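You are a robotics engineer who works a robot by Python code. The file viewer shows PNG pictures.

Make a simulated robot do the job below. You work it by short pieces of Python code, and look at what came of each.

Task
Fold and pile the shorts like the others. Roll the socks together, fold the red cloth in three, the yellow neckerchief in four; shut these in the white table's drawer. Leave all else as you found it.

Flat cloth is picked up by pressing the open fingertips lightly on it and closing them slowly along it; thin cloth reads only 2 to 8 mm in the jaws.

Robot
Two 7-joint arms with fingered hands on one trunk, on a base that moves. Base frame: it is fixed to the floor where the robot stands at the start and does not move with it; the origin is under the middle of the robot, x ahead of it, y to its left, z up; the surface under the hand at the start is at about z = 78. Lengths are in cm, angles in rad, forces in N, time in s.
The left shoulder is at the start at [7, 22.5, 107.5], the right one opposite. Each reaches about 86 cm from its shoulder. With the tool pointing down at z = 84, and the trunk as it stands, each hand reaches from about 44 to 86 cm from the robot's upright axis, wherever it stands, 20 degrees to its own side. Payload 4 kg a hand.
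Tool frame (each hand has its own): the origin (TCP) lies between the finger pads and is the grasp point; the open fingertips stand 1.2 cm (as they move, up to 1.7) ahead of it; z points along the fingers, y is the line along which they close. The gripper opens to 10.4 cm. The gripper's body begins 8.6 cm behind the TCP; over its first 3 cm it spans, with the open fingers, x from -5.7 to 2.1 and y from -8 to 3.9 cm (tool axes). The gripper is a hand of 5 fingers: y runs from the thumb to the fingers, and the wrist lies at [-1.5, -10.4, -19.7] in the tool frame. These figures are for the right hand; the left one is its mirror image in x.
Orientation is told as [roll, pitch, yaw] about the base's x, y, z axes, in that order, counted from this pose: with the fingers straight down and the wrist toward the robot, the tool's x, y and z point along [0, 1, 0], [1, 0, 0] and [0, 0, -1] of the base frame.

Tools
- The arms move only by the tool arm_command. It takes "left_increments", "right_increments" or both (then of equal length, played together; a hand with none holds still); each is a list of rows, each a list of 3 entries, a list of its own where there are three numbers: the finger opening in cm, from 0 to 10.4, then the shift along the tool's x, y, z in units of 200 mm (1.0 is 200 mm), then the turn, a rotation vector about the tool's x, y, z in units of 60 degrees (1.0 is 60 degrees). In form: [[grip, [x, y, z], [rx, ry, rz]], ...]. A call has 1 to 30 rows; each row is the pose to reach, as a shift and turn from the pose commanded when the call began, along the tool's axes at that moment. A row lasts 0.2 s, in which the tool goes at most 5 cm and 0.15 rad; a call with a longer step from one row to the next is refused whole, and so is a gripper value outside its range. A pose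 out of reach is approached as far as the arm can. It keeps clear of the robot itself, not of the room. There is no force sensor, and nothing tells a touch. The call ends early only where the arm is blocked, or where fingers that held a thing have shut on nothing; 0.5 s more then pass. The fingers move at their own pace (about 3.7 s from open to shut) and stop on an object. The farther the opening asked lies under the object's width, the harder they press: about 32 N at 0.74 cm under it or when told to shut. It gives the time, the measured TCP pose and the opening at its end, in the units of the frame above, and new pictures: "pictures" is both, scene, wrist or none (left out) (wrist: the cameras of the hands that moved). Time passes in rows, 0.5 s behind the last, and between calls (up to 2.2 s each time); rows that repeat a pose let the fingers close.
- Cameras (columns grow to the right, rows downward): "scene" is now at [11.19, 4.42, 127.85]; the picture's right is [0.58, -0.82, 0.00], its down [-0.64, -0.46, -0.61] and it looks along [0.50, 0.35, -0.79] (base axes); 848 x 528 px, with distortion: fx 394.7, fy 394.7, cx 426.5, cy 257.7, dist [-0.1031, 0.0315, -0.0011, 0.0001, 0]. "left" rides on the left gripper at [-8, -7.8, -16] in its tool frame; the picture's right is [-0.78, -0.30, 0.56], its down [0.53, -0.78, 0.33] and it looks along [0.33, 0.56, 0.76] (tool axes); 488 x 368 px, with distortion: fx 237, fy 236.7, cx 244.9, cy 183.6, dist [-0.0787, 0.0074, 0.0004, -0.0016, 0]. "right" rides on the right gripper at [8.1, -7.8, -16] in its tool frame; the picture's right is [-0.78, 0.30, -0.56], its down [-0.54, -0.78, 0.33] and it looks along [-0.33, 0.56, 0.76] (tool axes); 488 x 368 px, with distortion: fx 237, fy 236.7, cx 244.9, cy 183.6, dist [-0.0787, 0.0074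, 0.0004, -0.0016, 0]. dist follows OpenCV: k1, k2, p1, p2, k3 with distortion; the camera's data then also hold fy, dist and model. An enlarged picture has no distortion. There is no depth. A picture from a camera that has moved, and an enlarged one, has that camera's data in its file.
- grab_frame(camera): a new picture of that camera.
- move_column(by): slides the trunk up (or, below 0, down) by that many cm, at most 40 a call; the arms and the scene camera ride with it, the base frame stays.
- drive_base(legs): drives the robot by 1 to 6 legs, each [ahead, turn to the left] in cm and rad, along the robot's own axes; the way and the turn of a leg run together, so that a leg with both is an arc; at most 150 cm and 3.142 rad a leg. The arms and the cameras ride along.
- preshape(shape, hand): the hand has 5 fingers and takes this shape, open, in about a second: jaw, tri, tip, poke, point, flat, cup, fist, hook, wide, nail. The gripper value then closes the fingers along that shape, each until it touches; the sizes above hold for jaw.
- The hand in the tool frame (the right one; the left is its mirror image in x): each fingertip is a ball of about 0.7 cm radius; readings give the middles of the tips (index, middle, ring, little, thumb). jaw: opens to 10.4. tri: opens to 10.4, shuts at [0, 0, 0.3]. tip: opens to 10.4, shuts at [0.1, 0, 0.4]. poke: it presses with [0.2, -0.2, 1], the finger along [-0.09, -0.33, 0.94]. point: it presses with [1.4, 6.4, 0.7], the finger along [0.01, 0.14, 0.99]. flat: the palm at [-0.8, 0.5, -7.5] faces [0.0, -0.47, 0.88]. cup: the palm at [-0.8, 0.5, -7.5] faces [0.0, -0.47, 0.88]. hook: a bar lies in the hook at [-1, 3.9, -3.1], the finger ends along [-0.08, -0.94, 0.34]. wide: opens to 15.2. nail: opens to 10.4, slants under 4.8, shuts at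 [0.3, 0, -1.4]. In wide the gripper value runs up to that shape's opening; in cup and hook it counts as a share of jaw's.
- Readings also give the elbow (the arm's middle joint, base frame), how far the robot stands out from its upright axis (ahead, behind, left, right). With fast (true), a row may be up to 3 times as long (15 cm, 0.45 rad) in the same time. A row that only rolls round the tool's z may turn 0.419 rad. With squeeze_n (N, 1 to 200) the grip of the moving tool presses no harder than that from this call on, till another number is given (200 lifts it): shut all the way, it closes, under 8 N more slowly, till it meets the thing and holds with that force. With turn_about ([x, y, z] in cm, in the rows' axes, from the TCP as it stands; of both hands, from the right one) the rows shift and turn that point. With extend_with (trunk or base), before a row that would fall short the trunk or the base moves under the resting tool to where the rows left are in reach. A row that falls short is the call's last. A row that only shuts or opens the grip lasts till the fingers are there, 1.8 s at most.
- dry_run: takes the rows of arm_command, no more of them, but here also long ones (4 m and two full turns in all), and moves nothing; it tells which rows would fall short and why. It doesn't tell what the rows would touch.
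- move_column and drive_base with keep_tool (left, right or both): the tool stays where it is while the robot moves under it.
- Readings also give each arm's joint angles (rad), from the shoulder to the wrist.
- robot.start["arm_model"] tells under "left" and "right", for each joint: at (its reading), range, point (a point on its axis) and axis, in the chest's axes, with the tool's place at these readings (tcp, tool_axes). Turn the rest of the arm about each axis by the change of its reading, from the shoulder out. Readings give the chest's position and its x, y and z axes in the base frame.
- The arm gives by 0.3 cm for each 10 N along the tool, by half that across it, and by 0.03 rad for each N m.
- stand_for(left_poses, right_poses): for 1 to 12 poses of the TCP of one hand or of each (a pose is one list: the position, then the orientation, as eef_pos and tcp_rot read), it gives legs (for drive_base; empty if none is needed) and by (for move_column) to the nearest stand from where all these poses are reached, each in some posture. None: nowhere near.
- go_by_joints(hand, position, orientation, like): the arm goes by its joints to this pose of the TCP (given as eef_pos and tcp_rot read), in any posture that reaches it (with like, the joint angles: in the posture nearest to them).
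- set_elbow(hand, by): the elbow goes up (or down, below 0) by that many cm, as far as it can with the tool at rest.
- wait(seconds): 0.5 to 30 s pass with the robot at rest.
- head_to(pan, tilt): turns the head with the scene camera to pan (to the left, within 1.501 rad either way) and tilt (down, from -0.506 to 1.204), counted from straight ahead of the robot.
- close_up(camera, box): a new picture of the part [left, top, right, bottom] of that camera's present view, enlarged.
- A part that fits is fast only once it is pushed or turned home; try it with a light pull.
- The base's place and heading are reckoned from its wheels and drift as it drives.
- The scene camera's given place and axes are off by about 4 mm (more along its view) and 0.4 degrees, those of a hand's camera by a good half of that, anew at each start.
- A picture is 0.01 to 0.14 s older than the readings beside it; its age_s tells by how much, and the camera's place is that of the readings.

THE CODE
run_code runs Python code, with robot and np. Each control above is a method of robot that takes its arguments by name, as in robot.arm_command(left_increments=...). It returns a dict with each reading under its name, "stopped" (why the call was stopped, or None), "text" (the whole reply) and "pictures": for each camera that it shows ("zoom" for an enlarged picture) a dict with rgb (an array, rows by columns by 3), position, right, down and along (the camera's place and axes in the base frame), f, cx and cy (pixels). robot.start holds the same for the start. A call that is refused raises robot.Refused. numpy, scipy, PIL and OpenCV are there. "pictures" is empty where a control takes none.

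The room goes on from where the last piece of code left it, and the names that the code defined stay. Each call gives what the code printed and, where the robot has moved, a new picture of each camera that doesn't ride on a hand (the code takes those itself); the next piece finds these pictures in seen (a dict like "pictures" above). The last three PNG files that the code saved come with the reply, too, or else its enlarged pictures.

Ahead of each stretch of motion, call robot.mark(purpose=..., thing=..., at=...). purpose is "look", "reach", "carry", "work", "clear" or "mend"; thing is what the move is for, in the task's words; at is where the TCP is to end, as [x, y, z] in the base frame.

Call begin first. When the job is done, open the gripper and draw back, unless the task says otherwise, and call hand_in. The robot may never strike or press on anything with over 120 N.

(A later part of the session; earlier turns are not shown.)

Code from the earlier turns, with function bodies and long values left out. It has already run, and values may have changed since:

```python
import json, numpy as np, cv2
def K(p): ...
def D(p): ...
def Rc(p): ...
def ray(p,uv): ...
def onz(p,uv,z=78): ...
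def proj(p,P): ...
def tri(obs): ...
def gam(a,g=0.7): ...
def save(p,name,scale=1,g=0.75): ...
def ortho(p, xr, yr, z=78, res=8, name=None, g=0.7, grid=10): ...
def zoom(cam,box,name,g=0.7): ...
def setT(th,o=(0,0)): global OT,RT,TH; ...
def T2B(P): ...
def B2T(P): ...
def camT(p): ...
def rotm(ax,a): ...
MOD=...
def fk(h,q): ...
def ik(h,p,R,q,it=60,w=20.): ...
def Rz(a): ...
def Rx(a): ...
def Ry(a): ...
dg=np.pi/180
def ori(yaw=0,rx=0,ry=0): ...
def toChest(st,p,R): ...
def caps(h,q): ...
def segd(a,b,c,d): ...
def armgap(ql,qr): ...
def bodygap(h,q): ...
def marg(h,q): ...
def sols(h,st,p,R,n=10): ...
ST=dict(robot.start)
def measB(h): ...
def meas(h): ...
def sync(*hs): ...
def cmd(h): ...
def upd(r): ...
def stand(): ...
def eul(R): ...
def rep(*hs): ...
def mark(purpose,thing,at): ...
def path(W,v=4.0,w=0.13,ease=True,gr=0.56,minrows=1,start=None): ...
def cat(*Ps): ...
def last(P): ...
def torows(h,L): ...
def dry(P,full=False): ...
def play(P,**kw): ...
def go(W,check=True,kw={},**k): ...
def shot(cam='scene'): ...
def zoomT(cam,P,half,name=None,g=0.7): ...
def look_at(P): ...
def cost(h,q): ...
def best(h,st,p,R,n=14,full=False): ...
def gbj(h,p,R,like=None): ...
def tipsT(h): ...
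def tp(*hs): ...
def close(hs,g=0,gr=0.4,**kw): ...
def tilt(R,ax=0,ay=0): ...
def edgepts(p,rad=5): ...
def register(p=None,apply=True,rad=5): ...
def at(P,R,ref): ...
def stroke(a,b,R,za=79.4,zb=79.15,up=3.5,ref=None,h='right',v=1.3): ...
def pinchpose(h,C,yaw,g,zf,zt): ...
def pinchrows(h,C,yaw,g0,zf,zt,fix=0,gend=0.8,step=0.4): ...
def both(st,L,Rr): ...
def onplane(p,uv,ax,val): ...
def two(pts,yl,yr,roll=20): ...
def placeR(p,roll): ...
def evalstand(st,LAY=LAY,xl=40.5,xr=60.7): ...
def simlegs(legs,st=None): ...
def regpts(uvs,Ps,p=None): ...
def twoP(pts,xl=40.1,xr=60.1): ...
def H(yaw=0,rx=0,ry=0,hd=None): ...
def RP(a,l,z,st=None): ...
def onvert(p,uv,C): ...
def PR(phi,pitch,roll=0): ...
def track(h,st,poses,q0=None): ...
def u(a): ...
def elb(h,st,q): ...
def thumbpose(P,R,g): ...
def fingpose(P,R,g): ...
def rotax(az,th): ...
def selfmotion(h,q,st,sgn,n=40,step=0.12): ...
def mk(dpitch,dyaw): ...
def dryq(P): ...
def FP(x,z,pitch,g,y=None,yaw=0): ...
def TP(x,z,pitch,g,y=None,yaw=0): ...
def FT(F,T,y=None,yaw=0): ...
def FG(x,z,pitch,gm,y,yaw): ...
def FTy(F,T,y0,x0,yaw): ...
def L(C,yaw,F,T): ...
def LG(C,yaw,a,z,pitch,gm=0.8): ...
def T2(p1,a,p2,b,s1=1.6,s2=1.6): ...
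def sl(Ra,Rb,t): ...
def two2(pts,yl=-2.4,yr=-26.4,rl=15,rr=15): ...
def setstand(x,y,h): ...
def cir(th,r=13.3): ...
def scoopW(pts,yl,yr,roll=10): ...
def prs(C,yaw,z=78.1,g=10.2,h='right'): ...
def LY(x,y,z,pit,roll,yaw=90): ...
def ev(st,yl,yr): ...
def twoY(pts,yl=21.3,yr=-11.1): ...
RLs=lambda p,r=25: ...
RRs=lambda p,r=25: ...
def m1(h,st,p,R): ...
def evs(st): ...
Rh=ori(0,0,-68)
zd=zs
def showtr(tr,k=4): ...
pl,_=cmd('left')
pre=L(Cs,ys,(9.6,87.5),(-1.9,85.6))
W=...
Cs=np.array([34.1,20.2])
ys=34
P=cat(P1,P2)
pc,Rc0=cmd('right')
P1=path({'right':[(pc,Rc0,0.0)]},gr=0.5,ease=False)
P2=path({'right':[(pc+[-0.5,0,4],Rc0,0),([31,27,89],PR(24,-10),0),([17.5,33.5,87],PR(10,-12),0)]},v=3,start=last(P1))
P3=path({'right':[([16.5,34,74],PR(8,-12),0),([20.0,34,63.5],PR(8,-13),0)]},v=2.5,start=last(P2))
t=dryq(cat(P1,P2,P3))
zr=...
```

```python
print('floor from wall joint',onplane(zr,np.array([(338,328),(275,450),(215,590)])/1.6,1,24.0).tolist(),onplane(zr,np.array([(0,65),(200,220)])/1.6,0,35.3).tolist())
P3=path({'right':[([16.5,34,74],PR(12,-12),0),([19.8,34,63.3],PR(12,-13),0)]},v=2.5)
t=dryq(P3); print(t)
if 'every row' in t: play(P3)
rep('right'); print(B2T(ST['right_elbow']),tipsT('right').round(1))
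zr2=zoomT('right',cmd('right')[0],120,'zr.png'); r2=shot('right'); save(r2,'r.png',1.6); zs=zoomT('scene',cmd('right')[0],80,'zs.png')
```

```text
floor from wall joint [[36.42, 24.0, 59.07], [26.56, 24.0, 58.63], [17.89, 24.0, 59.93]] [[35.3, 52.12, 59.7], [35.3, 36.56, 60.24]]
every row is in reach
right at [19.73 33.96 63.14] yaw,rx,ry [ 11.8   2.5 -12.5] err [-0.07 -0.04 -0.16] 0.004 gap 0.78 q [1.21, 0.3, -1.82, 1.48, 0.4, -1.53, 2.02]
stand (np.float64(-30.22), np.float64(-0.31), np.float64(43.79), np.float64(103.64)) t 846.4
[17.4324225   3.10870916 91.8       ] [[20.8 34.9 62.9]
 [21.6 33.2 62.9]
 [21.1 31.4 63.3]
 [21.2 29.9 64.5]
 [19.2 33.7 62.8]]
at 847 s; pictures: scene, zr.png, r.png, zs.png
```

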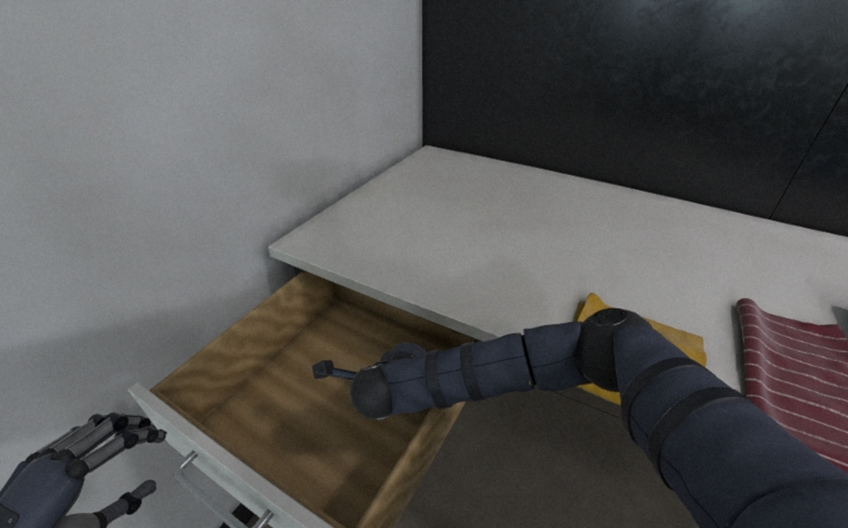

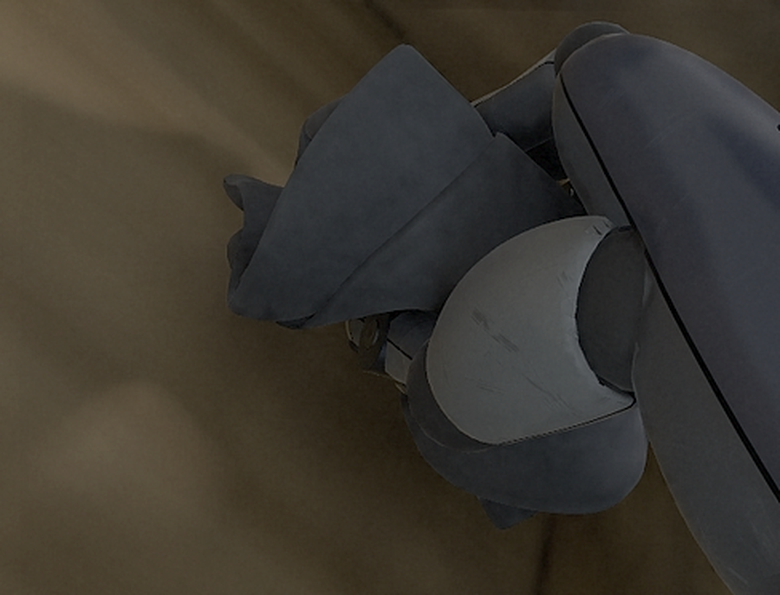

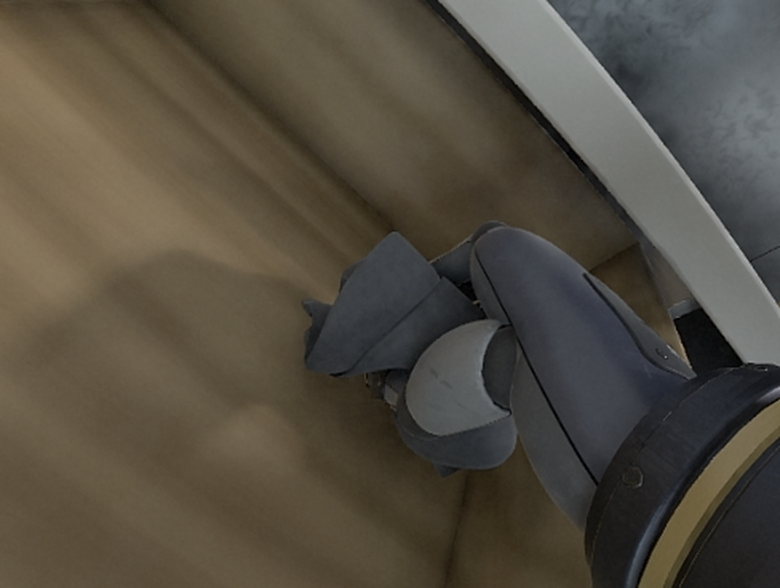

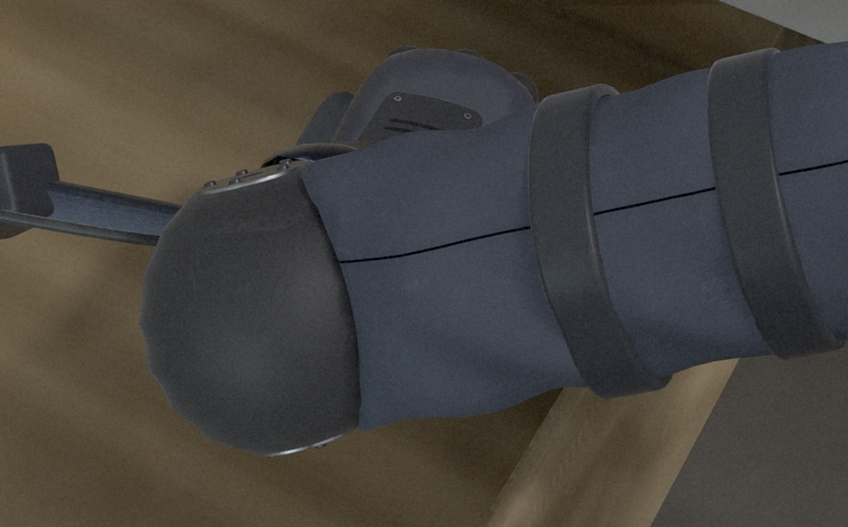

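```python
def line2(pa,uva,pb,uvb,ax):
    # line along axis `ax`; returns the other horizontal coordinate and z
    o=1-ax; A=[];b=[]
    for p_,uvs in ((pa,uva),(pb,uvb)):
        for d in ray(p_,np.array(uvs)/1.6):
            n=np.array([d[2],-d[o]]); n/=np.linalg.norm(n); A.append(n); b.append(n@np.array(p_['position'])[[o,2]])
    return np.linalg.lstsq(np.array(A),np.array(b),rcond=None)[0].round(2)
print('back wall/floor',line2(zr,[(0,65),(200,220)],r2,[(150,2),(300,145),(385,222)],1))
print('right wall/floor',line2(zr,[(275,450),(215,590)],r2,[(466,490),(448,580)],0))
print('corner',T2(zd,(444,58),r2,(147,0),1,1.6))
p=shot(); print('scene left joint',onplane(p,[(333,293),(270,350),(205,412)],2,60).tolist())
```

```text
back wall/floor [36.12 58.85]
right wall/floor [24.26 59.96]
corner (array([36.67, 65.77, 58.52]), [0.05, 0.05])
scene left joint [[36.2, 66.47, 60.0], [14.11, 66.01, 60.0], [-3.69, 65.1, 60.0]]
at 847 s; pictures: none, as the robot has not moved
```

```python
P1=path({'right':[([20.0,34,61.6],PR(12,-10),0)]},v=1.0,ease=False)
P2=path({'right':[([20.0,34,61.8],PR(12,-8),6.5)]},start=last(P1),ease=False)
P3=path({'right':[([19.8,34,64.5],PR(12,-9),7.2),([18.5,34,68.5],PR(12,-12),7.2),([14,33,76],PR(14,-16),7),([12,27,88],PR(25,-24),6.5)]},v=2.5,start=last(P2))
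t=dryq(cat(P1,P2,P3)); print(t)
if 'every row' in t:
    play(P1); mark('clear','socks',[12,27,88]); play(cat(P2,P3))
rep('right')
zr2=zoomT('right',(20,34,62),70,'zr.png'); zs=zoomT('scene',(20,34,62),80,'zs.png')
```

```text
every row is in reach
right at [11.96 27.02 87.86] yaw,rx,ry [ 22.8   9.9 -22. ] err [-0.04  0.02 -0.14] 0.005 gap 6.55 q [1.86, 0.42, -1.92, 2.27, 0.75, -1.85, 2.16]
stand (np.float64(-30.23), np.float64(-0.32), np.float64(43.79), np.float64(103.65)) t 853.1
at 853 s; pictures: scene, zr.png, zs.png
```

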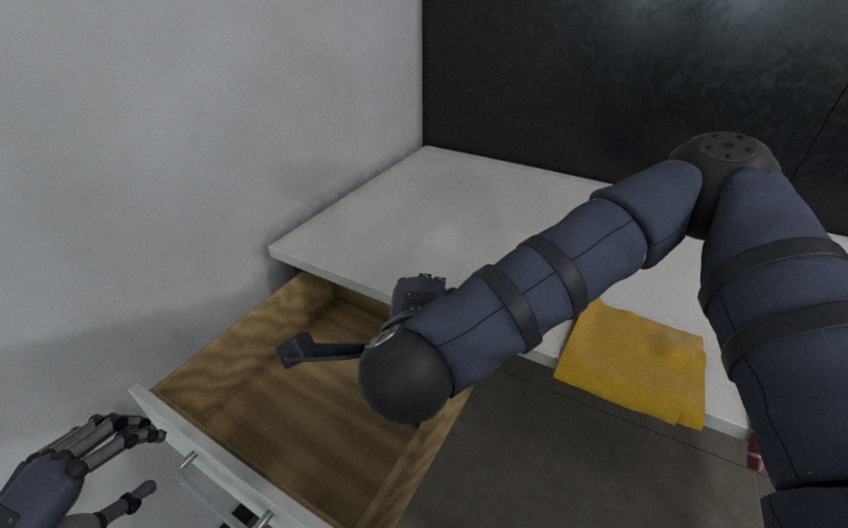

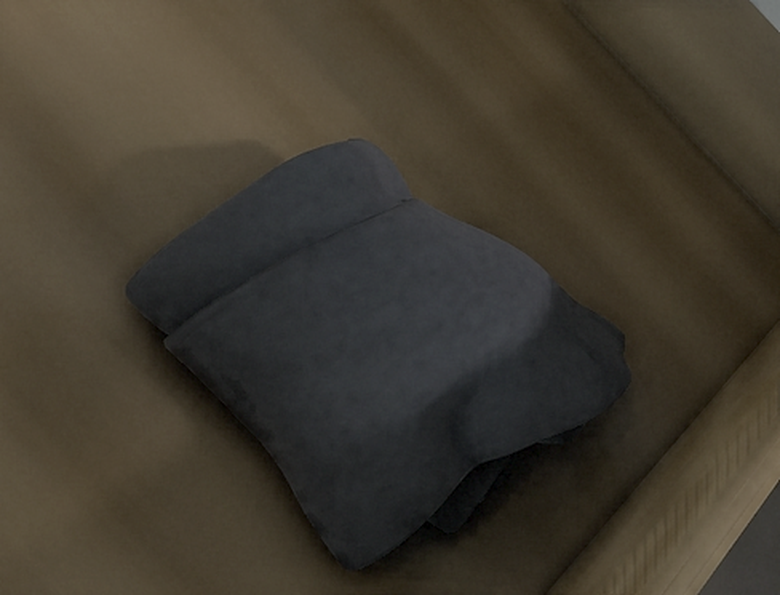

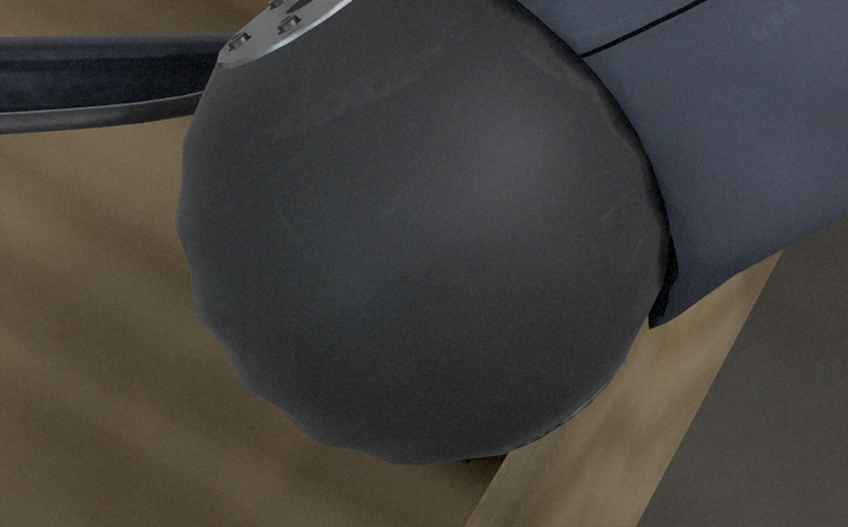

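```python
ortho(zr2,(8,34),(22,46),62,22,'o.png',grid=2)
Rg=ori(0,12,-78)
def plan(zc,dz):
    st=(*stand()[:3],zc); p0,R0_=cmd('right'); s0={'right':(p0+[0,0,dz],R0_,6.5)}
    Wa={'right':[([19,14,89],ori(12,14,-32),6.2),([19,3,85],ori(0,14,-55),6),([18.5,-1,77.6],Rg,6),([24.2,0,77.6],Rg,6),([22,1,90],ori(0,14,-55),0),([18,14,96],PR(40,-38),0),([14,40,92],PR(80,-32),0),([14,58,84],PR(90,-35),0),([14,62,77],PR(90,-35),0),([14,47,63],PR(90,-28),0)]}
    Pa=path(Wa,start=s0)
    S=selfmotion('right',ST['right_joint angles'],st,-1,n=30)
    for i in (6,12,18):
        tr=track('right',st,[(p,R) for p,R,g in Pa['right']],S[i][0]); print(zc,i,S[i][1]); showtr(tr,7)
plan(108,4.4); plan(112,8.4)
```

```text
108 6 [21.0, -1.0, 103.0]
[([1.6, 0.5, -1.7, 2.3, 0.6, -2.0, 2.0], 0.0), ([0.4, 1.1, -1.4, 2.5, -1.0, -2.0, 1.8], 2.0), ([0.0, 1.0, -1.2, 2.0, -1.5, -1.9, 2.1], 0.0), ([0.0, 1.2, -1.1, 2.4, -1.2, -1.9, 1.9], 0.0), ([0.6, 1.1, -1.3, 2.5, -0.8, -1.8, 1.6], 8.4), ([1.0, 0.9, -1.1, 2.3, 0.4, -1.0, 1.0], 0.0), ([1.2, 0.3, -1.4, 1.2, 0.8, -0.3, 0.4], 0.0), ([1.2, -0.0, -2.1, 0.6, 1.3, 0.2, 0.4], 0.0), ([0.8, 0.3, -1.3, 1.0, 1.2, -0.1, -0.3], 0.0)] minmarg 0.03 body 10.5 maxerr 8.4
108 12 [18.0, -1.0, 94.0]
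[([1.6, 0.5, -1.7, 2.3, 0.6, -2.0, 2.0], 0.0), ([0.4, 1.1, -1.4, 2.5, -1.0, -2.0, 1.8], 2.0), ([0.0, 1.0, -1.2, 2.0, -1.5, -1.9, 2.1], 0.0), ([0.0, 1.2, -1.1, 2.4, -1.2, -1.9, 1.9], 0.0), ([0.6, 1.1, -1.3, 2.5, -0.8, -1.8, 1.6], 8.4), ([1.0, 0.9, -1.1, 2.3, 0.4, -1.0, 1.0], 0.0), ([1.2, 0.3, -1.4, 1.2, 0.8, -0.3, 0.4], 0.0), ([1.2, -0.0, -2.1, 0.6, 1.3, 0.2, 0.4], 0.0), ([0.8, 0.3, -1.3, 1.0, 1.2, -0.1, -0.3], 0.0)] minmarg 0.03 body 10.5 maxerr 8.4
108 18 [11.0, 0.0, 85.0]
[([0.5, 0.0, -0.7, 2.3, -0.6, -2.0, 0.6], 0.0), ([-0.3, 0.8, -0.6, 2.5, -1.2, -1.5, 1.6], 2.0), ([-0.3, 0.8, -0.7, 2.0, -1.6, -1.6, 2.1], 0.0), ([-0.4, 1.0, -0.5, 2.4, -1.3, -1.6, 1.8], 0.0), ([0.3, 1.0, -0.9, 2.5, -0.9, -1.6, 1.5], 8.4), ([0.7, 0.7, -0.7, 2.3, 0.4, -1.1, 0.7], 0.0), ([1.0, 0.2, -1.0, 1.2, 0.9, -0.5, 0.1], 0.0), ([0.9, -0.0, -0.9, 0.6, 1.7, -0.3, -1.1], 0.0), ([0.8, 0.3, -1.2, 1.0, 1.3, -0.2, -0.5], 0.0)] minmarg 0.03 body 10.5 maxerr 8.4
112 6 [21.0, -1.0, 107.0]
[([1.6, 0.5, -1.7, 2.3, 0.6, -2.0, 2.0], 0.0), ([0.6, 1.1, -1.6, 2.5, -0.8, -2.0, 1.9], 0.4), ([0.0, 0.9, -1.2, 1.8, -1.5, -1.9, 2.2], 0.0), ([0.0, 1.1, -1.1, 2.2, -1.3, -1.9, 2.0], 0.0), ([0.2, 1.2, -1.1, 2.5, -1.0, -1.7, 1.8], 4.3), ([1.0, 1.0, -1.3, 2.4, 0.1, -1.1, 1.3], 0.0), ([1.2, 0.4, -1.5, 1.5, 0.5, -0.4, 0.9], 0.0), ([1.1, -0.3, -2.1, 0.1, 0.7, 0.4, 1.0], 1.2), ([0.9, 0.2, -1.6, 0.9, 0.8, 0.1, 0.4], 0.0)] minmarg 0.03 body 10.5 maxerr 6.8
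112 12 [18.0, -1.0, 98.0]
[([1.6, 0.5, -1.7, 2.3, 0.6, -2.0, 2.0], 0.0), ([0.6, 1.1, -1.6, 2.5, -0.8, -2.0, 1.9], 0.4), ([0.0, 0.9, -1.2, 1.8, -1.5, -1.9, 2.2], 0.0), ([0.0, 1.1, -1.1, 2.2, -1.3, -1.9, 2.0], 0.0), ([0.2, 1.2, -1.1, 2.5, -1.0, -1.7, 1.8], 4.3), ([1.0, 1.0, -1.3, 2.4, 0.1, -1.1, 1.3], 0.0), ([1.2, 0.4, -1.5, 1.5, 0.5, -0.4, 0.9], 0.0), ([1.1, -0.3, -2.1, 0.1, 0.7, 0.4, 1.0], 1.2), ([0.9, 0.2, -1.6, 0.9, 0.8, 0.1, 0.4], 0.0)] minmarg 0.03 body 10.5 maxerr 6.8
112 18 [11.0, 0.0, 89.0]
[([0.5, 0.0, -0.7, 2.3, -0.6, -2.0, 0.6], 0.0), ([-0.4, 0.7, -0.5, 2.5, -1.1, -1.4, 1.4], 0.4), ([-0.4, 0.6, -0.5, 1.8, -1.8, -1.4, 2.2], 0.0), ([-0.5, 0.7, -0.4, 2.2, -1.5, -1.3, 1.9], 0.0), ([-0.4, 0.9, -0.4, 2.5, -1.1, -1.3, 1.6], 4.3), ([0.7, 0.9, -0.9, 2.4, 0.2, -1.1, 1.0], 0.0), ([1.1, 0.4, -1.2, 1.5, 0.6, -0.5, 0.5], 0.0), ([1.1, -0.3, -2.4, 0.1, 1.1, 0.4, 1.0], 1.2), ([1.0, 0.2, -1.9, 0.9, 1.4, 0.2, -0.0], 0.0)] minmarg 0.03 body 10.5 maxerr 6.8
at 853 s; pictures: o.png
```

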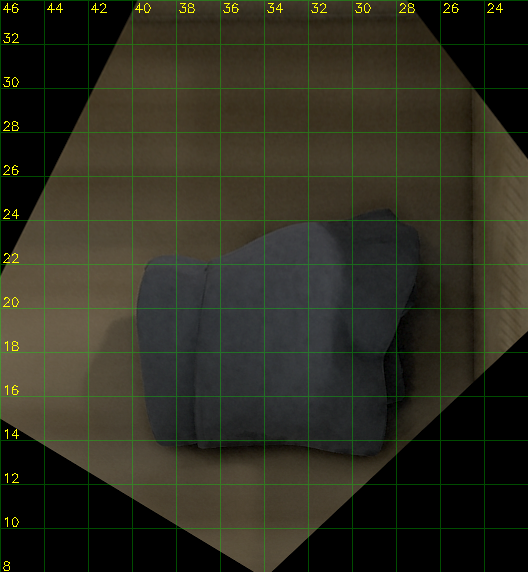

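```python
import inspect
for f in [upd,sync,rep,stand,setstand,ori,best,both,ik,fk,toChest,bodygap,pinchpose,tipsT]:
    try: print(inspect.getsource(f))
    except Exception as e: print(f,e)
print(MOD['right']['lim'])
p=shot(); save(p,'a.png',1.5)
print(stand()); rep()
```

```text
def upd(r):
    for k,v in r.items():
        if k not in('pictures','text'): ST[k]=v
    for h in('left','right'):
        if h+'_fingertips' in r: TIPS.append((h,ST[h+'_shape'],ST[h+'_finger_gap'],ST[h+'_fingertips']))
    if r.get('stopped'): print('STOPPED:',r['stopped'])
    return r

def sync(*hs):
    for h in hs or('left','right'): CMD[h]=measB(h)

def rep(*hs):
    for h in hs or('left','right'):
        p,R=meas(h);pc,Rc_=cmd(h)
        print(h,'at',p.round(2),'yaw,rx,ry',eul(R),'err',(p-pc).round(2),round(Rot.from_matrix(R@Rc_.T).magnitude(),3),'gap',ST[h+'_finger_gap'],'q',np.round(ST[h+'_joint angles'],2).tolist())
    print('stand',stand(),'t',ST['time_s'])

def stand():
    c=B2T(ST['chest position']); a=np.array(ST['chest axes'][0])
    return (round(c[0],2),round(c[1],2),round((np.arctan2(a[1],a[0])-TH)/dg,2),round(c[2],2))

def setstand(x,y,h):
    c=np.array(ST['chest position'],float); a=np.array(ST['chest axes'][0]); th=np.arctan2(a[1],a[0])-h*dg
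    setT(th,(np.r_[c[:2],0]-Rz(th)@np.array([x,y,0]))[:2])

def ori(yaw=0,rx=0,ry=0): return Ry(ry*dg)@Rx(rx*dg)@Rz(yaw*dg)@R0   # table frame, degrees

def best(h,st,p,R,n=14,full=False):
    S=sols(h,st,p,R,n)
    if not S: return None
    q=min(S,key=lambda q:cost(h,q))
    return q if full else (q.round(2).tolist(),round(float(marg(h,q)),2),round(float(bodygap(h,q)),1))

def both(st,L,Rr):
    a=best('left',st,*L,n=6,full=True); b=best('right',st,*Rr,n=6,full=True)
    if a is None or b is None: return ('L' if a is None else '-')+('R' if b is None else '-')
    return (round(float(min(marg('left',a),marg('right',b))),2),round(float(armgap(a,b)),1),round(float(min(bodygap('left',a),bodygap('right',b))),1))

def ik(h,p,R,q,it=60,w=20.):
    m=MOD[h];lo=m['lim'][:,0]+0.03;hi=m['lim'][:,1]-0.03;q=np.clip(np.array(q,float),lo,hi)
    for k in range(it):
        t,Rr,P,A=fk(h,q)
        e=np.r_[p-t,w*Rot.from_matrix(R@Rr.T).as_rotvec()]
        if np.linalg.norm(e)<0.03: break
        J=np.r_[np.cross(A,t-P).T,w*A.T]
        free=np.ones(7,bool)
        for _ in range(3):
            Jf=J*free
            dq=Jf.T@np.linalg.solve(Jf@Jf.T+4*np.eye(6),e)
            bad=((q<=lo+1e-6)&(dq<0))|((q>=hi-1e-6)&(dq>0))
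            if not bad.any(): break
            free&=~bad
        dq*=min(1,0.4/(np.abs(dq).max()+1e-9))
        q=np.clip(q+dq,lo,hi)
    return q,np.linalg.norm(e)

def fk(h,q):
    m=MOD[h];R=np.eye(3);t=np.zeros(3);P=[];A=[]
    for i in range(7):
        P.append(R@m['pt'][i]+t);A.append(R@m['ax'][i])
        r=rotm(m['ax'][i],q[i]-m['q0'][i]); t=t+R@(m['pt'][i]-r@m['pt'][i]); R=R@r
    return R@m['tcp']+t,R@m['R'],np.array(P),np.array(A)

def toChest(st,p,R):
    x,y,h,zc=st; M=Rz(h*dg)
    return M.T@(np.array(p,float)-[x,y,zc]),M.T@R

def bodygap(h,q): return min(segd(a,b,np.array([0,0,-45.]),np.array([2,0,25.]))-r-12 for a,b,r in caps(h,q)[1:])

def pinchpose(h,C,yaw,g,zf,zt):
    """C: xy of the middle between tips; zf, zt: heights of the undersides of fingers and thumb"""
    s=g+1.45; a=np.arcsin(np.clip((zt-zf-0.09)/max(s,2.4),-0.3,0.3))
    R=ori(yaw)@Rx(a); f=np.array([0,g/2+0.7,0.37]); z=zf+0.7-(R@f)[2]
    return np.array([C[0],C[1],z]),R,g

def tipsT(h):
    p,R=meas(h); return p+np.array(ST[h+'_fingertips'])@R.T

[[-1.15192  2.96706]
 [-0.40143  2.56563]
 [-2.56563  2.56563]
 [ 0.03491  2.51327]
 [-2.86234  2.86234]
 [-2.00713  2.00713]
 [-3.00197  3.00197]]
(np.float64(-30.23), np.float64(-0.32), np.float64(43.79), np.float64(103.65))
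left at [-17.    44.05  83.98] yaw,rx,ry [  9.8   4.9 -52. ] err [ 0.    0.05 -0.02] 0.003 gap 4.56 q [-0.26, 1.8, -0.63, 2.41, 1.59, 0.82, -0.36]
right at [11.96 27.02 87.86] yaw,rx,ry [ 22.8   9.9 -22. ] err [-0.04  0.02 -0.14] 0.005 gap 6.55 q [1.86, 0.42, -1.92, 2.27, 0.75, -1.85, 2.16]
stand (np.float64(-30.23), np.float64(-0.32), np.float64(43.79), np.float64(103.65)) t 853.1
at 853 s; pictures: a.png
```

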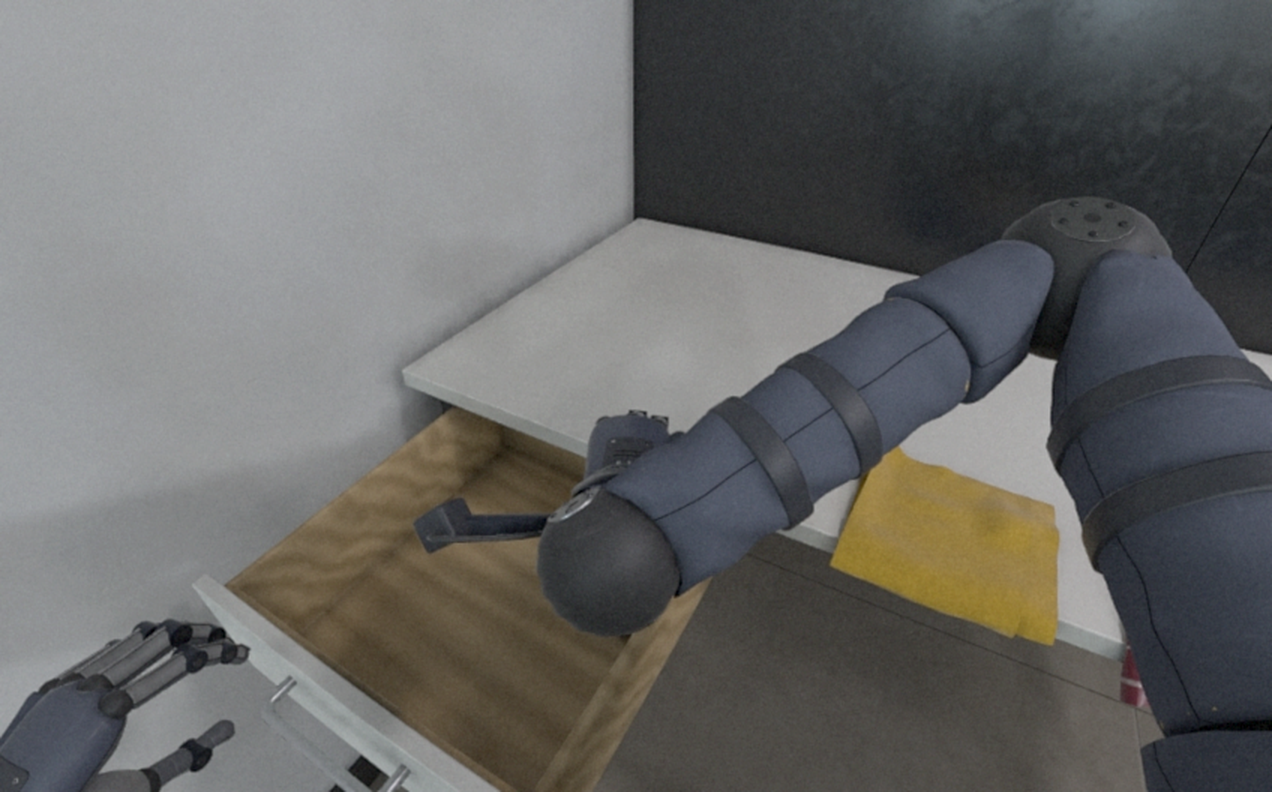

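```python
st=stand(); q=np.array(ST['right_joint angles'])
def jT(h,st,q): 
    t,R,P,A=fk(h,q); M=Rz(st[2]*dg); o=np.array([st[0],st[1],st[3]])
    return P@M.T+o, M@t+o, M@R
print(jT('right',st,q)[0].round(0))
for e in selfmotion('right',q,st,-1,n=24)[::3]: print(e)
for pose in [([24.3,-1,78],PR(0,-70)),([17,-1,78],PR(0,-70)),([24.3,-1,78],PR(0,-55))]:
    print(pose[0])
    for s in sorted(sols('right',st,*pose,14),key=lambda q:cost('right',q))[:8]: print('  ',s.round(2),elb('right',st,s),round(marg('right',s),2),round(bodygap('right',s),1))
z=zoomT('scene',[26,-1,78],90,'a.png')
```

```text
[[-14.  -7. 104.]
 [-10. -12. 104.]
 [ -1.  -9. 106.]
 [ 20.   1. 112.]
 [ 13.   7. 109.]
 [ -3.  18. 102.]
 [  1.  20.  99.]]
([1.8, 0.43, -1.86, 2.27, 0.71, -1.89, 2.11], [21.0, 0.0, 110.0])
([1.6, 0.47, -1.68, 2.27, 0.58, -2.0, 1.95], [21.0, -0.0, 104.0])
([1.41, 0.47, -1.5, 2.27, 0.43, -2.09, 1.77], [21.0, -1.0, 99.0])
([1.23, 0.45, -1.33, 2.27, 0.26, -2.15, 1.58], [20.0, -1.0, 94.0])
([1.07, 0.4, -1.17, 2.27, 0.08, -2.18, 1.38], [18.0, -1.0, 89.0])
([0.91, 0.32, -1.03, 2.27, -0.11, -2.17, 1.17], [15.0, -0.0, 85.0])
([0.77, 0.23, -0.9, 2.27, -0.3, -2.14, 0.96], [11.0, 0.0, 81.0])
([0.63, 0.1, -0.78, 2.27, -0.48, -2.06, 0.75], [7.0, 1.0, 78.0])
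[24.3, -1, 78]
   [-0.54  0.41 -0.19  2.21 -1.65 -1.17  1.69] [-11. -31.  77.] 0.3 13.2
   [-0.55  0.34 -0.15  2.21 -1.69 -1.1   1.7 ] [-13. -30.  76.] 0.3 12.4
   [-0.56 -0.1   0.11  2.21 -2.   -0.64  1.86] [-23. -20.  75.] 0.3 3.6
   [-0.57  0.2  -0.06  2.21  1.38  0.95 -1.42] [-16. -27.  75.] 0.3 10.2
   [ 0.06  1.05 -1.09  2.21 -1.28 -1.97  1.77] [ 11. -30.  86.] 0.04 15.2
   [ 0.07  1.05 -1.1   2.21 -1.27 -1.98  1.78] [ 11. -30.  86.] 0.03 15.2
   [-0.55 -0.19  0.17  2.21  1.03  0.56 -1.2 ] [-25. -18.  75.] 0.21 1.1
   [-0.51 -0.36  0.28  2.21  0.72  0.41 -0.94] [-27. -13.  76.] 0.04 -3.8
[17, -1, 78]
   [-0.62  0.45 -0.42  2.28 -1.8  -1.38  1.67] [-12. -33.  78.] 0.24 7.7
   [-0.67  0.35 -0.34  2.28 -1.85 -1.27  1.7 ] [-15. -32.  78.] 0.24 7.3
   [-0.75  0.04 -0.15  2.28 -2.04 -0.96  1.84] [-24. -27.  78.] 0.24 4.2
   [-0.76 -0.09 -0.08  2.28 -2.15 -0.83  1.93] [-27. -24.  78.] 0.24 2.2
   [-0.21  0.86 -0.96  2.28 -1.58 -1.93  1.61] [  4. -31.  81.] 0.08 7.9
   [-0.2   0.86 -0.97  2.28 -1.58 -1.93  1.61] [  5. -31.  81.] 0.07 7.9
   [-0.19  0.86 -0.98  2.28 -1.57 -1.94  1.61] [  5. -31.  81.] 0.07 7.9
   [-0.18  0.87 -1.    2.28 -1.57 -1.95  1.61] [  5. -31.  81.] 0.06 7.9
[24.3, -1, 78]
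   [-0.5   0.54 -0.22  2.39 -1.22 -1.3   1.42] [ -7. -32.  78.] 0.13 14.3
   [-0.51  0.54 -0.22  2.39 -1.22 -1.29  1.41] [ -7. -32.  78.] 0.13 14.3
   [-0.54  0.33 -0.1   2.39 -1.26 -1.08  1.34] [-13. -29.  76.] 0.13 12.3
   [-0.55  0.11  0.01  2.39 -1.28 -0.86  1.25] [-18. -25.  75.] 0.12 8.4
   [-0.54 -0.08  0.1   2.39 -1.29 -0.67  1.17] [-22. -21.  74.] 0.13 4.2
   [ 0.16  1.14 -1.11  2.39 -0.93 -1.98  1.77] [ 13. -31.  89.] 0.03 15.0
   [ 0.16  1.14 -1.11  2.39 -0.93 -1.98  1.77] [ 13. -31.  89.] 0.03 15.0
   [-0.5  -0.32  0.22  2.39 -1.25 -0.42  1.03] [-26. -14.  75.] 0.08 -2.6
at 853 s; pictures: a.png
```

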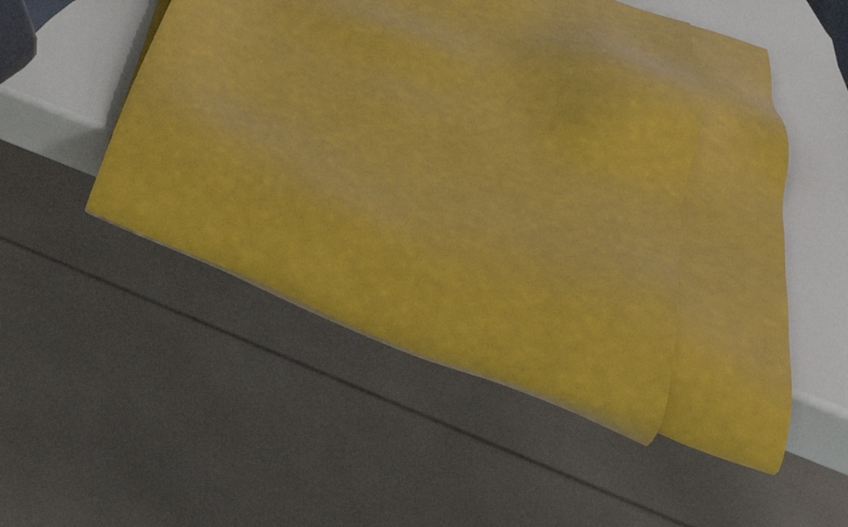

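```python
def boxd(P,lo,hi): return np.linalg.norm(np.maximum(0,np.maximum(np.array(lo)-P,P-np.array(hi))),axis=-1)
OBS={'top':([26.1,-70.7,75],[99,74,78]),'wR':([-9,22.3,58.8],[36,24,73]),'wL':([-9,64.5,58.8],[36,66,73]),'front':([-11,21.6,58.8],[-8.5,66.5,75]),'wall':([-99,74.3,0],[99,99,200]),'floor':([-9,24,58.8],[36,64.5,59.8])}
def handpts(h,p,R,g):
    sx=1 if h=='right' else -1; a=g/2+0.7
    L=[([0.6,a,0.35],.7),([-1.1,a,.4],.7),([-2.8,a,0],.7),([-4.3,a,-1.6],.7),([0,-a-.05,.3],.7),
       ([0.8,3+a*.55,-4],1),([-4.4,3+a*.55,-4.5],1),([1,2.6,-9],1.3),([-4.5,2.6,-9],1.3),([0,-3-a*.45,-4],1.1),([0,-6,-9],1.6),([-4,-4,-13],2),([-1.5,-5,-14],3.5),([8.1,-7.8,-16],2.6),([8.6,-8.6,-17.5],2.4),([-1.5,-10.4,-19.7],4.6)]
    return np.array([p+R@(np.array(v)*[sx,1,1]) for v,r in L]),np.array([r for v,r in L])
def clear(h,st,q,g,skip=()):
    P,t,R=jT(h,st,q); H,r=handpts(h,t,R,g)
    A=[P[1]+(P[3]-P[1])*s for s in np.linspace(0,1,6)]+[P[3]+(P[5]-P[3])*s for s in np.linspace(0,1,8)]
    H=np.r_[H,A]; r=np.r_[r,[5.5]*6,[5.5]+[4.6]*7]
    o={k:(boxd(H,*b)-r) for k,b in OBS.items() if k not in skip}
    k=min(o,key=lambda k:o[k].min()); return k,int(o[k].argmin()),round(float(o[k].min()),1)
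def show(h,st,P,q0,k=3,skip=()):
    q=np.array(q0,float)
    for i,(p,R,g) in enumerate(P):
        q,e=ik(h,*toChest(st,p,R),q)
        if i%k==0 or i==len(P)-1 or e>0.3: print(i,p.round(0),q.round(2).tolist(),'e',round(e,1),'elb',elb(h,st,q),'body',round(bodygap(h,q),1),clear(h,st,q,g,skip))
    return q
q=np.array(ST['right_joint angles'])
Rg=PR(0,-72); pre=np.array([18.,-1,77])
qt,e=ik('right',*toChest(st,pre,Rg),[-0.4,0.7,-0.7,2.28,-1.65,-1.7,1.62]); print(qt.round(2),e)
for s in np.linspace(0,1,11):
    qq=q+(qt-q)*s; P,t,R=jT('right',st,qq); print(t.round(0),eul(R),P[3].round(0),P[5].round(0),clear('right',st,qq,5),round(bodygap('right',qq),1))
P=path({'right':[([17,14,89],PR(15,-50),6),([18,3,82],PR(3,-70),5.5),(pre,Rg,5)]})
show('right',st,P['right'],q,2); print(dryq(P))
```

```text
[-0.41  0.72 -0.69  2.21 -1.67 -1.71  1.67] 0.001537681537510259
[12. 27. 88.] [ 22.8   9.9 -22. ] [ 20.   1. 112.] [ -3.  18. 102.] ('wR', 4, 12.7) 14.4
[10. 30. 86.] [ 24.8  18.3 -17.6] [ 21.   0. 105.] [-4. 18. 99.] ('wR', 4, 11.4) 14.3
[ 9. 32. 84.] [ 23.8  25.8 -15.2] [21. -1. 99.] [-4. 18. 97.] ('wR', 4, 11.0) 14.2
[10. 32. 83.] [ 19.4  31.8 -16. ] [20. -3. 92.] [-3. 17. 94.] ('top', 21, 10.0) 14.2
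[11. 31. 82.] [ 12.   35.3 -20.6] [18. -6. 87.] [-3. 16. 91.] ('top', 21, 6.3) 14.1
[14. 28. 80.] [  2.9  35.3 -28.4] [ 16. -10.  82.] [-2. 15. 88.] ('wR', 4, 5.7) 13.8
[16. 23. 78.] [ -5.2  31.5 -37.4] [ 13. -14.  79.] [-2. 13. 85.] ('wR', 4, 2.3) 13.3
[18. 18. 76.] [-10.1  24.5 -46. ] [  9. -19.  77.] [-2. 10. 81.] ('wR', 4, 3.4) 12.4
[19. 11. 76.] [-10.9  15.7 -54.1] [  5. -24.  77.] [-2.  6. 78.] ('top', 1, 3.7) 11.2
[19.  5. 76.] [ -7.4   7.  -62.5] [  2. -28.  77.] [-3.  2. 75.] ('top', 1, 4.3) 10.0
[18. -1. 77.] [  0.   0. -72.] [ -1. -33.  80.] [-4. -2. 73.] ('top', 1, 6.3) 9.1
0 [13. 26. 88.] [1.87, 0.44, -1.94, 2.31, 0.72, -1.88, 2.18] e 0.0 elb [ 20.  -0. 112.] body 13.8 ('wR', 4, 12.5)
2 [15. 20. 89.] [2.05, 0.38, -2.26, 2.47, 0.66, -1.98, 2.49] e 0.0 elb [ 18.   0. 117.] body 11.4 ('wR', 4, 12.9)
3 [16. 17. 89.] [2.17, 0.15, -2.5, 2.48, 0.8, -1.98, 2.83] e 1.1 elb [ 13.   5. 121.] body 10.8 ('wR', 4, 13.2)
4 [17. 14. 89.] [2.21, 0.04, -2.54, 2.48, 0.98, -1.98, 2.97] e 2.8 elb [ 10.   7. 122.] body 10.1 ('top', 4, 13.5)
5 [17. 10. 88.] [2.22, 0.03, -2.54, 2.48, 1.1, -1.98, 2.97] e 5.6 elb [ 10.   7. 122.] body 10.1 ('top', 4, 13.4)
6 [18.  7. 86.] [2.2, 0.03, -2.54, 2.48, 1.2, -1.98, 2.97] e 9.0 elb [ 10.   7. 122.] body 9.9 ('top', 4, 13.0)
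7 [18.  4. 83.] [2.16, 0.05, -2.54, 2.48, 1.26, -1.98, 2.97] e 12.1 elb [ 11.   7. 121.] body 9.9 ('top', 0, 12.1)
8 [18.  1. 80.] [2.1, 0.11, -2.54, 2.48, 1.27, -1.98, 2.97] e 14.4 elb [ 13.   7. 119.] body 10.1 ('top', 0, 10.3)
9 [18. -0. 78.] [2.05, 0.17, -2.54, 2.48, 1.24, -1.98, 2.97] e 15.8 elb [ 15.   6. 117.] body 10.5 ('top', 0, 8.9)
10 [18. -1. 77.] [2.03, 0.21, -2.54, 2.48, 1.22, -1.98, 2.97] e 16.4 elb [ 16.   5. 116.] body 10.8 ('top', 0, 8.1)
right hand would fall short: row 4, 5, 6, 7, 8, 9, 10, 11 (row 4: joint 4, 6 at its end (1 is at the shoulder); short by 1.0 cm and 0.035 rad; another posture of the arm reaches the last pose; with extend_with the robot looks for a place from which the rows ar
at 853 s; pictures: scene
```

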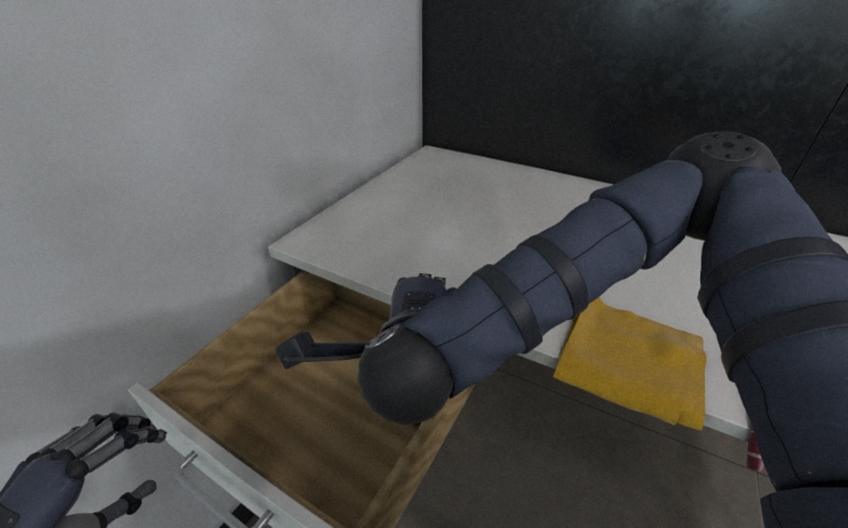

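```python
OBS['floor']=([-9,24,58.8],[36,64.5,59.8])
Rg=PR(0,-72); pre=np.array([16.,-1,82.5])
qt,e=ik('right',*toChest(st,pre,Rg),[-0.4,0.7,-0.7,2.28,-1.65,-1.7,1.62]); print(qt.round(2),e)
for s in np.linspace(0,1,11):
    qq=q+(qt-q)*s; P,t,R=jT('right',st,qq); print(t.round(0),P[3].round(0),clear('right',st,qq,6.5),round(bodygap('right',qq),1))
S0={'right':(pre,Rg,6.5)}
W=[([19,-1,78.5],Rg,5),([24.3,-1,78],Rg,4),([25,-1,81],PR(0,-70),0),([31,0,90],PR(8,-58),0),([34,3,99],PR(25,-48),0),([27,25,101],PR(55,-40),0),([15,50,97],PR(85,-35),0),([14,60,86],PR(90,-35),0),([14,60.5,78],PR(90,-35),0),([14,54,68],PR(90,-30),0),([14,46,63],PR(90,-24),0)]
P=path({'right':W},start=S0)
qe=show('right',st,P['right'],qt,3)
```

```text
[-0.43  0.73 -0.71  2.4  -1.71 -1.71  1.5 ] 0.0026653667365305403
[12. 27. 88.] [ 20.   1. 112.] ('wR', 4, 12.4) 14.4
[ 9. 30. 86.] [ 21.   0. 105.] ('wR', 4, 10.8) 13.7
[ 8. 31. 84.] [21. -1. 98.] ('wR', 4, 10.2) 13.1
[ 8. 31. 84.] [20. -3. 92.] ('wR', 4, 9.6) 12.6
[ 9. 30. 83.] [18. -6. 87.] ('top', 21, 6.2) 12.0
[11. 27. 82.] [ 16. -10.  82.] ('top', 21, 5.9) 11.4
[14. 23. 81.] [ 12. -15.  79.] ('wR', 4, 4.4) 10.7
[16. 17. 80.] [  9. -19.  77.] ('wR', 4, 5.2) 9.7
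[17. 11. 80.] [  5. -24.  77.] ('top', 2, 6.7) 8.7
[17.  5. 80.] [  2. -29.  78.] ('top', 1, 8.1) 7.7
[16. -1. 82.] [ -2. -33.  80.] ('top', 4, 10.4) 7.0
0 [16. -1. 82.] [-0.43, 0.73, -0.71, 2.38, -1.71, -1.71, 1.52] e 0.0 elb [ -2. -33.  80.] body 7.0 ('top', 4, 10.3)
3 [20. -1. 78.] [-0.39, 0.76, -0.66, 2.25, -1.61, -1.69, 1.65] e 0.0 elb [ -0. -33.  80.] body 10.6 ('top', 1, 5.4)
6 [25. -1. 78.] [-0.33, 0.82, -0.57, 2.18, -1.48, -1.64, 1.72] e 0.0 elb [  2. -33.  81.] body 15.5 ('top', 4, 1.3)
9 [25. -1. 79.] [-0.33, 0.83, -0.56, 2.22, -1.45, -1.64, 1.69] e 0.0 elb [  2. -33.  81.] body 15.6 ('top', 4, 0.9)
12 [25. -1. 81.] [-0.34, 0.86, -0.52, 2.29, -1.39, -1.63, 1.63] e 0.0 elb [  3. -33.  82.] body 15.8 ('top', 4, 1.8)
15 [31.  0. 91.] [-0.33, 1.25, -0.08, 2.48, -0.62, -1.49, 1.59] e 1.3 elb [ 11. -35.  93.] body 23.4 ('top', 9, 10.5)
16 [33.  1. 95.] [-0.55, 1.29, 0.42, 2.48, -0.23, -1.26, 1.47] e 1.7 elb [ 10. -37.  96.] body 26.5 ('top', 4, 15.2)
18 [34.  4. 99.] [-0.57, 1.31, 0.75, 2.45, 0.28, -1.05, 1.18] e 0.0 elb [ 11. -37.  97.] body 28.5 ('top', 21, 18.7)
21 [ 31.  15. 101.] [-0.56, 1.74, 0.67, 2.34, 0.4, -0.88, 1.44] e 0.0 elb [ 16. -32. 109.] body 28.2 ('top', 4, 21.3)
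24 [ 26.  27. 101.] [-0.74, 2.16, 0.79, 2.16, 0.38, -0.7, 1.71] e 0.0 elb [ 19. -21. 117.] body 28.3 ('top', 4, 21.6)
27 [ 20.  38. 100.] [-0.91, 2.46, 0.91, 1.94, 0.38, -0.49, 1.77] e 0.0 elb [ 20. -11. 119.] body 29.4 ('top', 4, 21.4)
29 [17. 45. 98.] [-1.12, 2.54, 1.13, 1.78, 0.52, -0.38, 1.49] e 1.6 elb [ 21.  -6. 115.] body 30.7 ('top', 2, 21.4)
30 [15. 48. 98.] [-1.12, 2.54, 1.1, 1.76, 0.41, -0.28, 1.58] e 4.7 elb [ 21.  -6. 115.] body 30.7 ('top', 2, 21.5)
31 [15. 51. 96.] [-1.12, 2.54, 1.08, 1.75, 0.26, -0.23, 1.72] e 7.8 elb [ 21.  -6. 115.] body 30.7 ('top', 2, 21.4)
32 [14. 55. 94.] [-1.12, 2.54, 1.05, 1.85, 0.05, -0.4, 1.91] e 12.0 elb [ 21.  -6. 115.] body 28.8 ('top', 2, 20.8)
33 [14. 58. 91.] [-1.12, 2.54, 0.98, 1.86, -0.19, -0.4, 2.14] e 15.7 elb [ 21.  -6. 115.] body 28.8 ('top', 2, 19.2)
34 [14. 60. 88.] [-1.12, 2.54, 0.92, 1.87, -0.36, -0.4, 2.3] e 18.9 elb [ 21.  -7. 115.] body 28.8 ('top', 2, 17.5)
35 [14. 60. 84.] [-1.12, 2.54, 0.87, 1.87, -0.46, -0.4, 2.4] e 20.8 elb [ 21.  -7. 115.] body 28.7 ('top', 2, 15.7)
36 [14. 60. 80.] [-1.12, 2.54, 0.81, 1.88, -0.55, -0.4, 2.49] e 22.9 elb [ 21.  -7. 115.] body 28.6 ('top', 2, 13.7)
37 [14. 60. 76.] [-1.12, 2.54, 0.77, 1.88, -0.6, -0.4, 2.54] e 24.5 elb [ 21.  -7. 114.] body 28.5 ('top', 2, 12.0)
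38 [14. 58. 73.] [-1.12, 2.54, 0.72, 1.9, -0.64, -0.4, 2.56] e 24.8 elb [ 21.  -7. 114.] body 28.1 ('top', 2, 10.2)
39 [14. 56. 70.] [-1.12, 2.54, 0.67, 1.91, -0.66, -0.4, 2.58] e 24.3 elb [ 21.  -7. 114.] body 27.6 ('top', 3, 8.4)
40 [14. 53. 67.] [-1.12, 2.54, 0.62, 1.93, -0.67, -0.4, 2.58] e 23.7 elb [ 21.  -7. 114.] body 27.1 ('top', 3, 7.0)
41 [14. 50. 65.] [-1.12, 2.54, 0.57, 1.95, -0.68, -0.42, 2.58] e 22.7 elb [ 21.  -7. 114.] body 26.5 ('top', 3, 5.9)
42 [14. 47. 64.] [-1.12, 2.54, 0.54, 1.96, -0.69, -0.42, 2.58] e 21.8 elb [ 21.  -7. 114.] body 26.1 ('top', 3, 5.5)
43 [14. 46. 63.] [-1.12, 2.54, 0.52, 1.97, -0.69, -0.42, 2.58] e 21.2 elb [ 21.  -7. 114.] body 25.9 ('top', 3, 5.4)
at 853 s; pictures: none, as the robot has not moved
```

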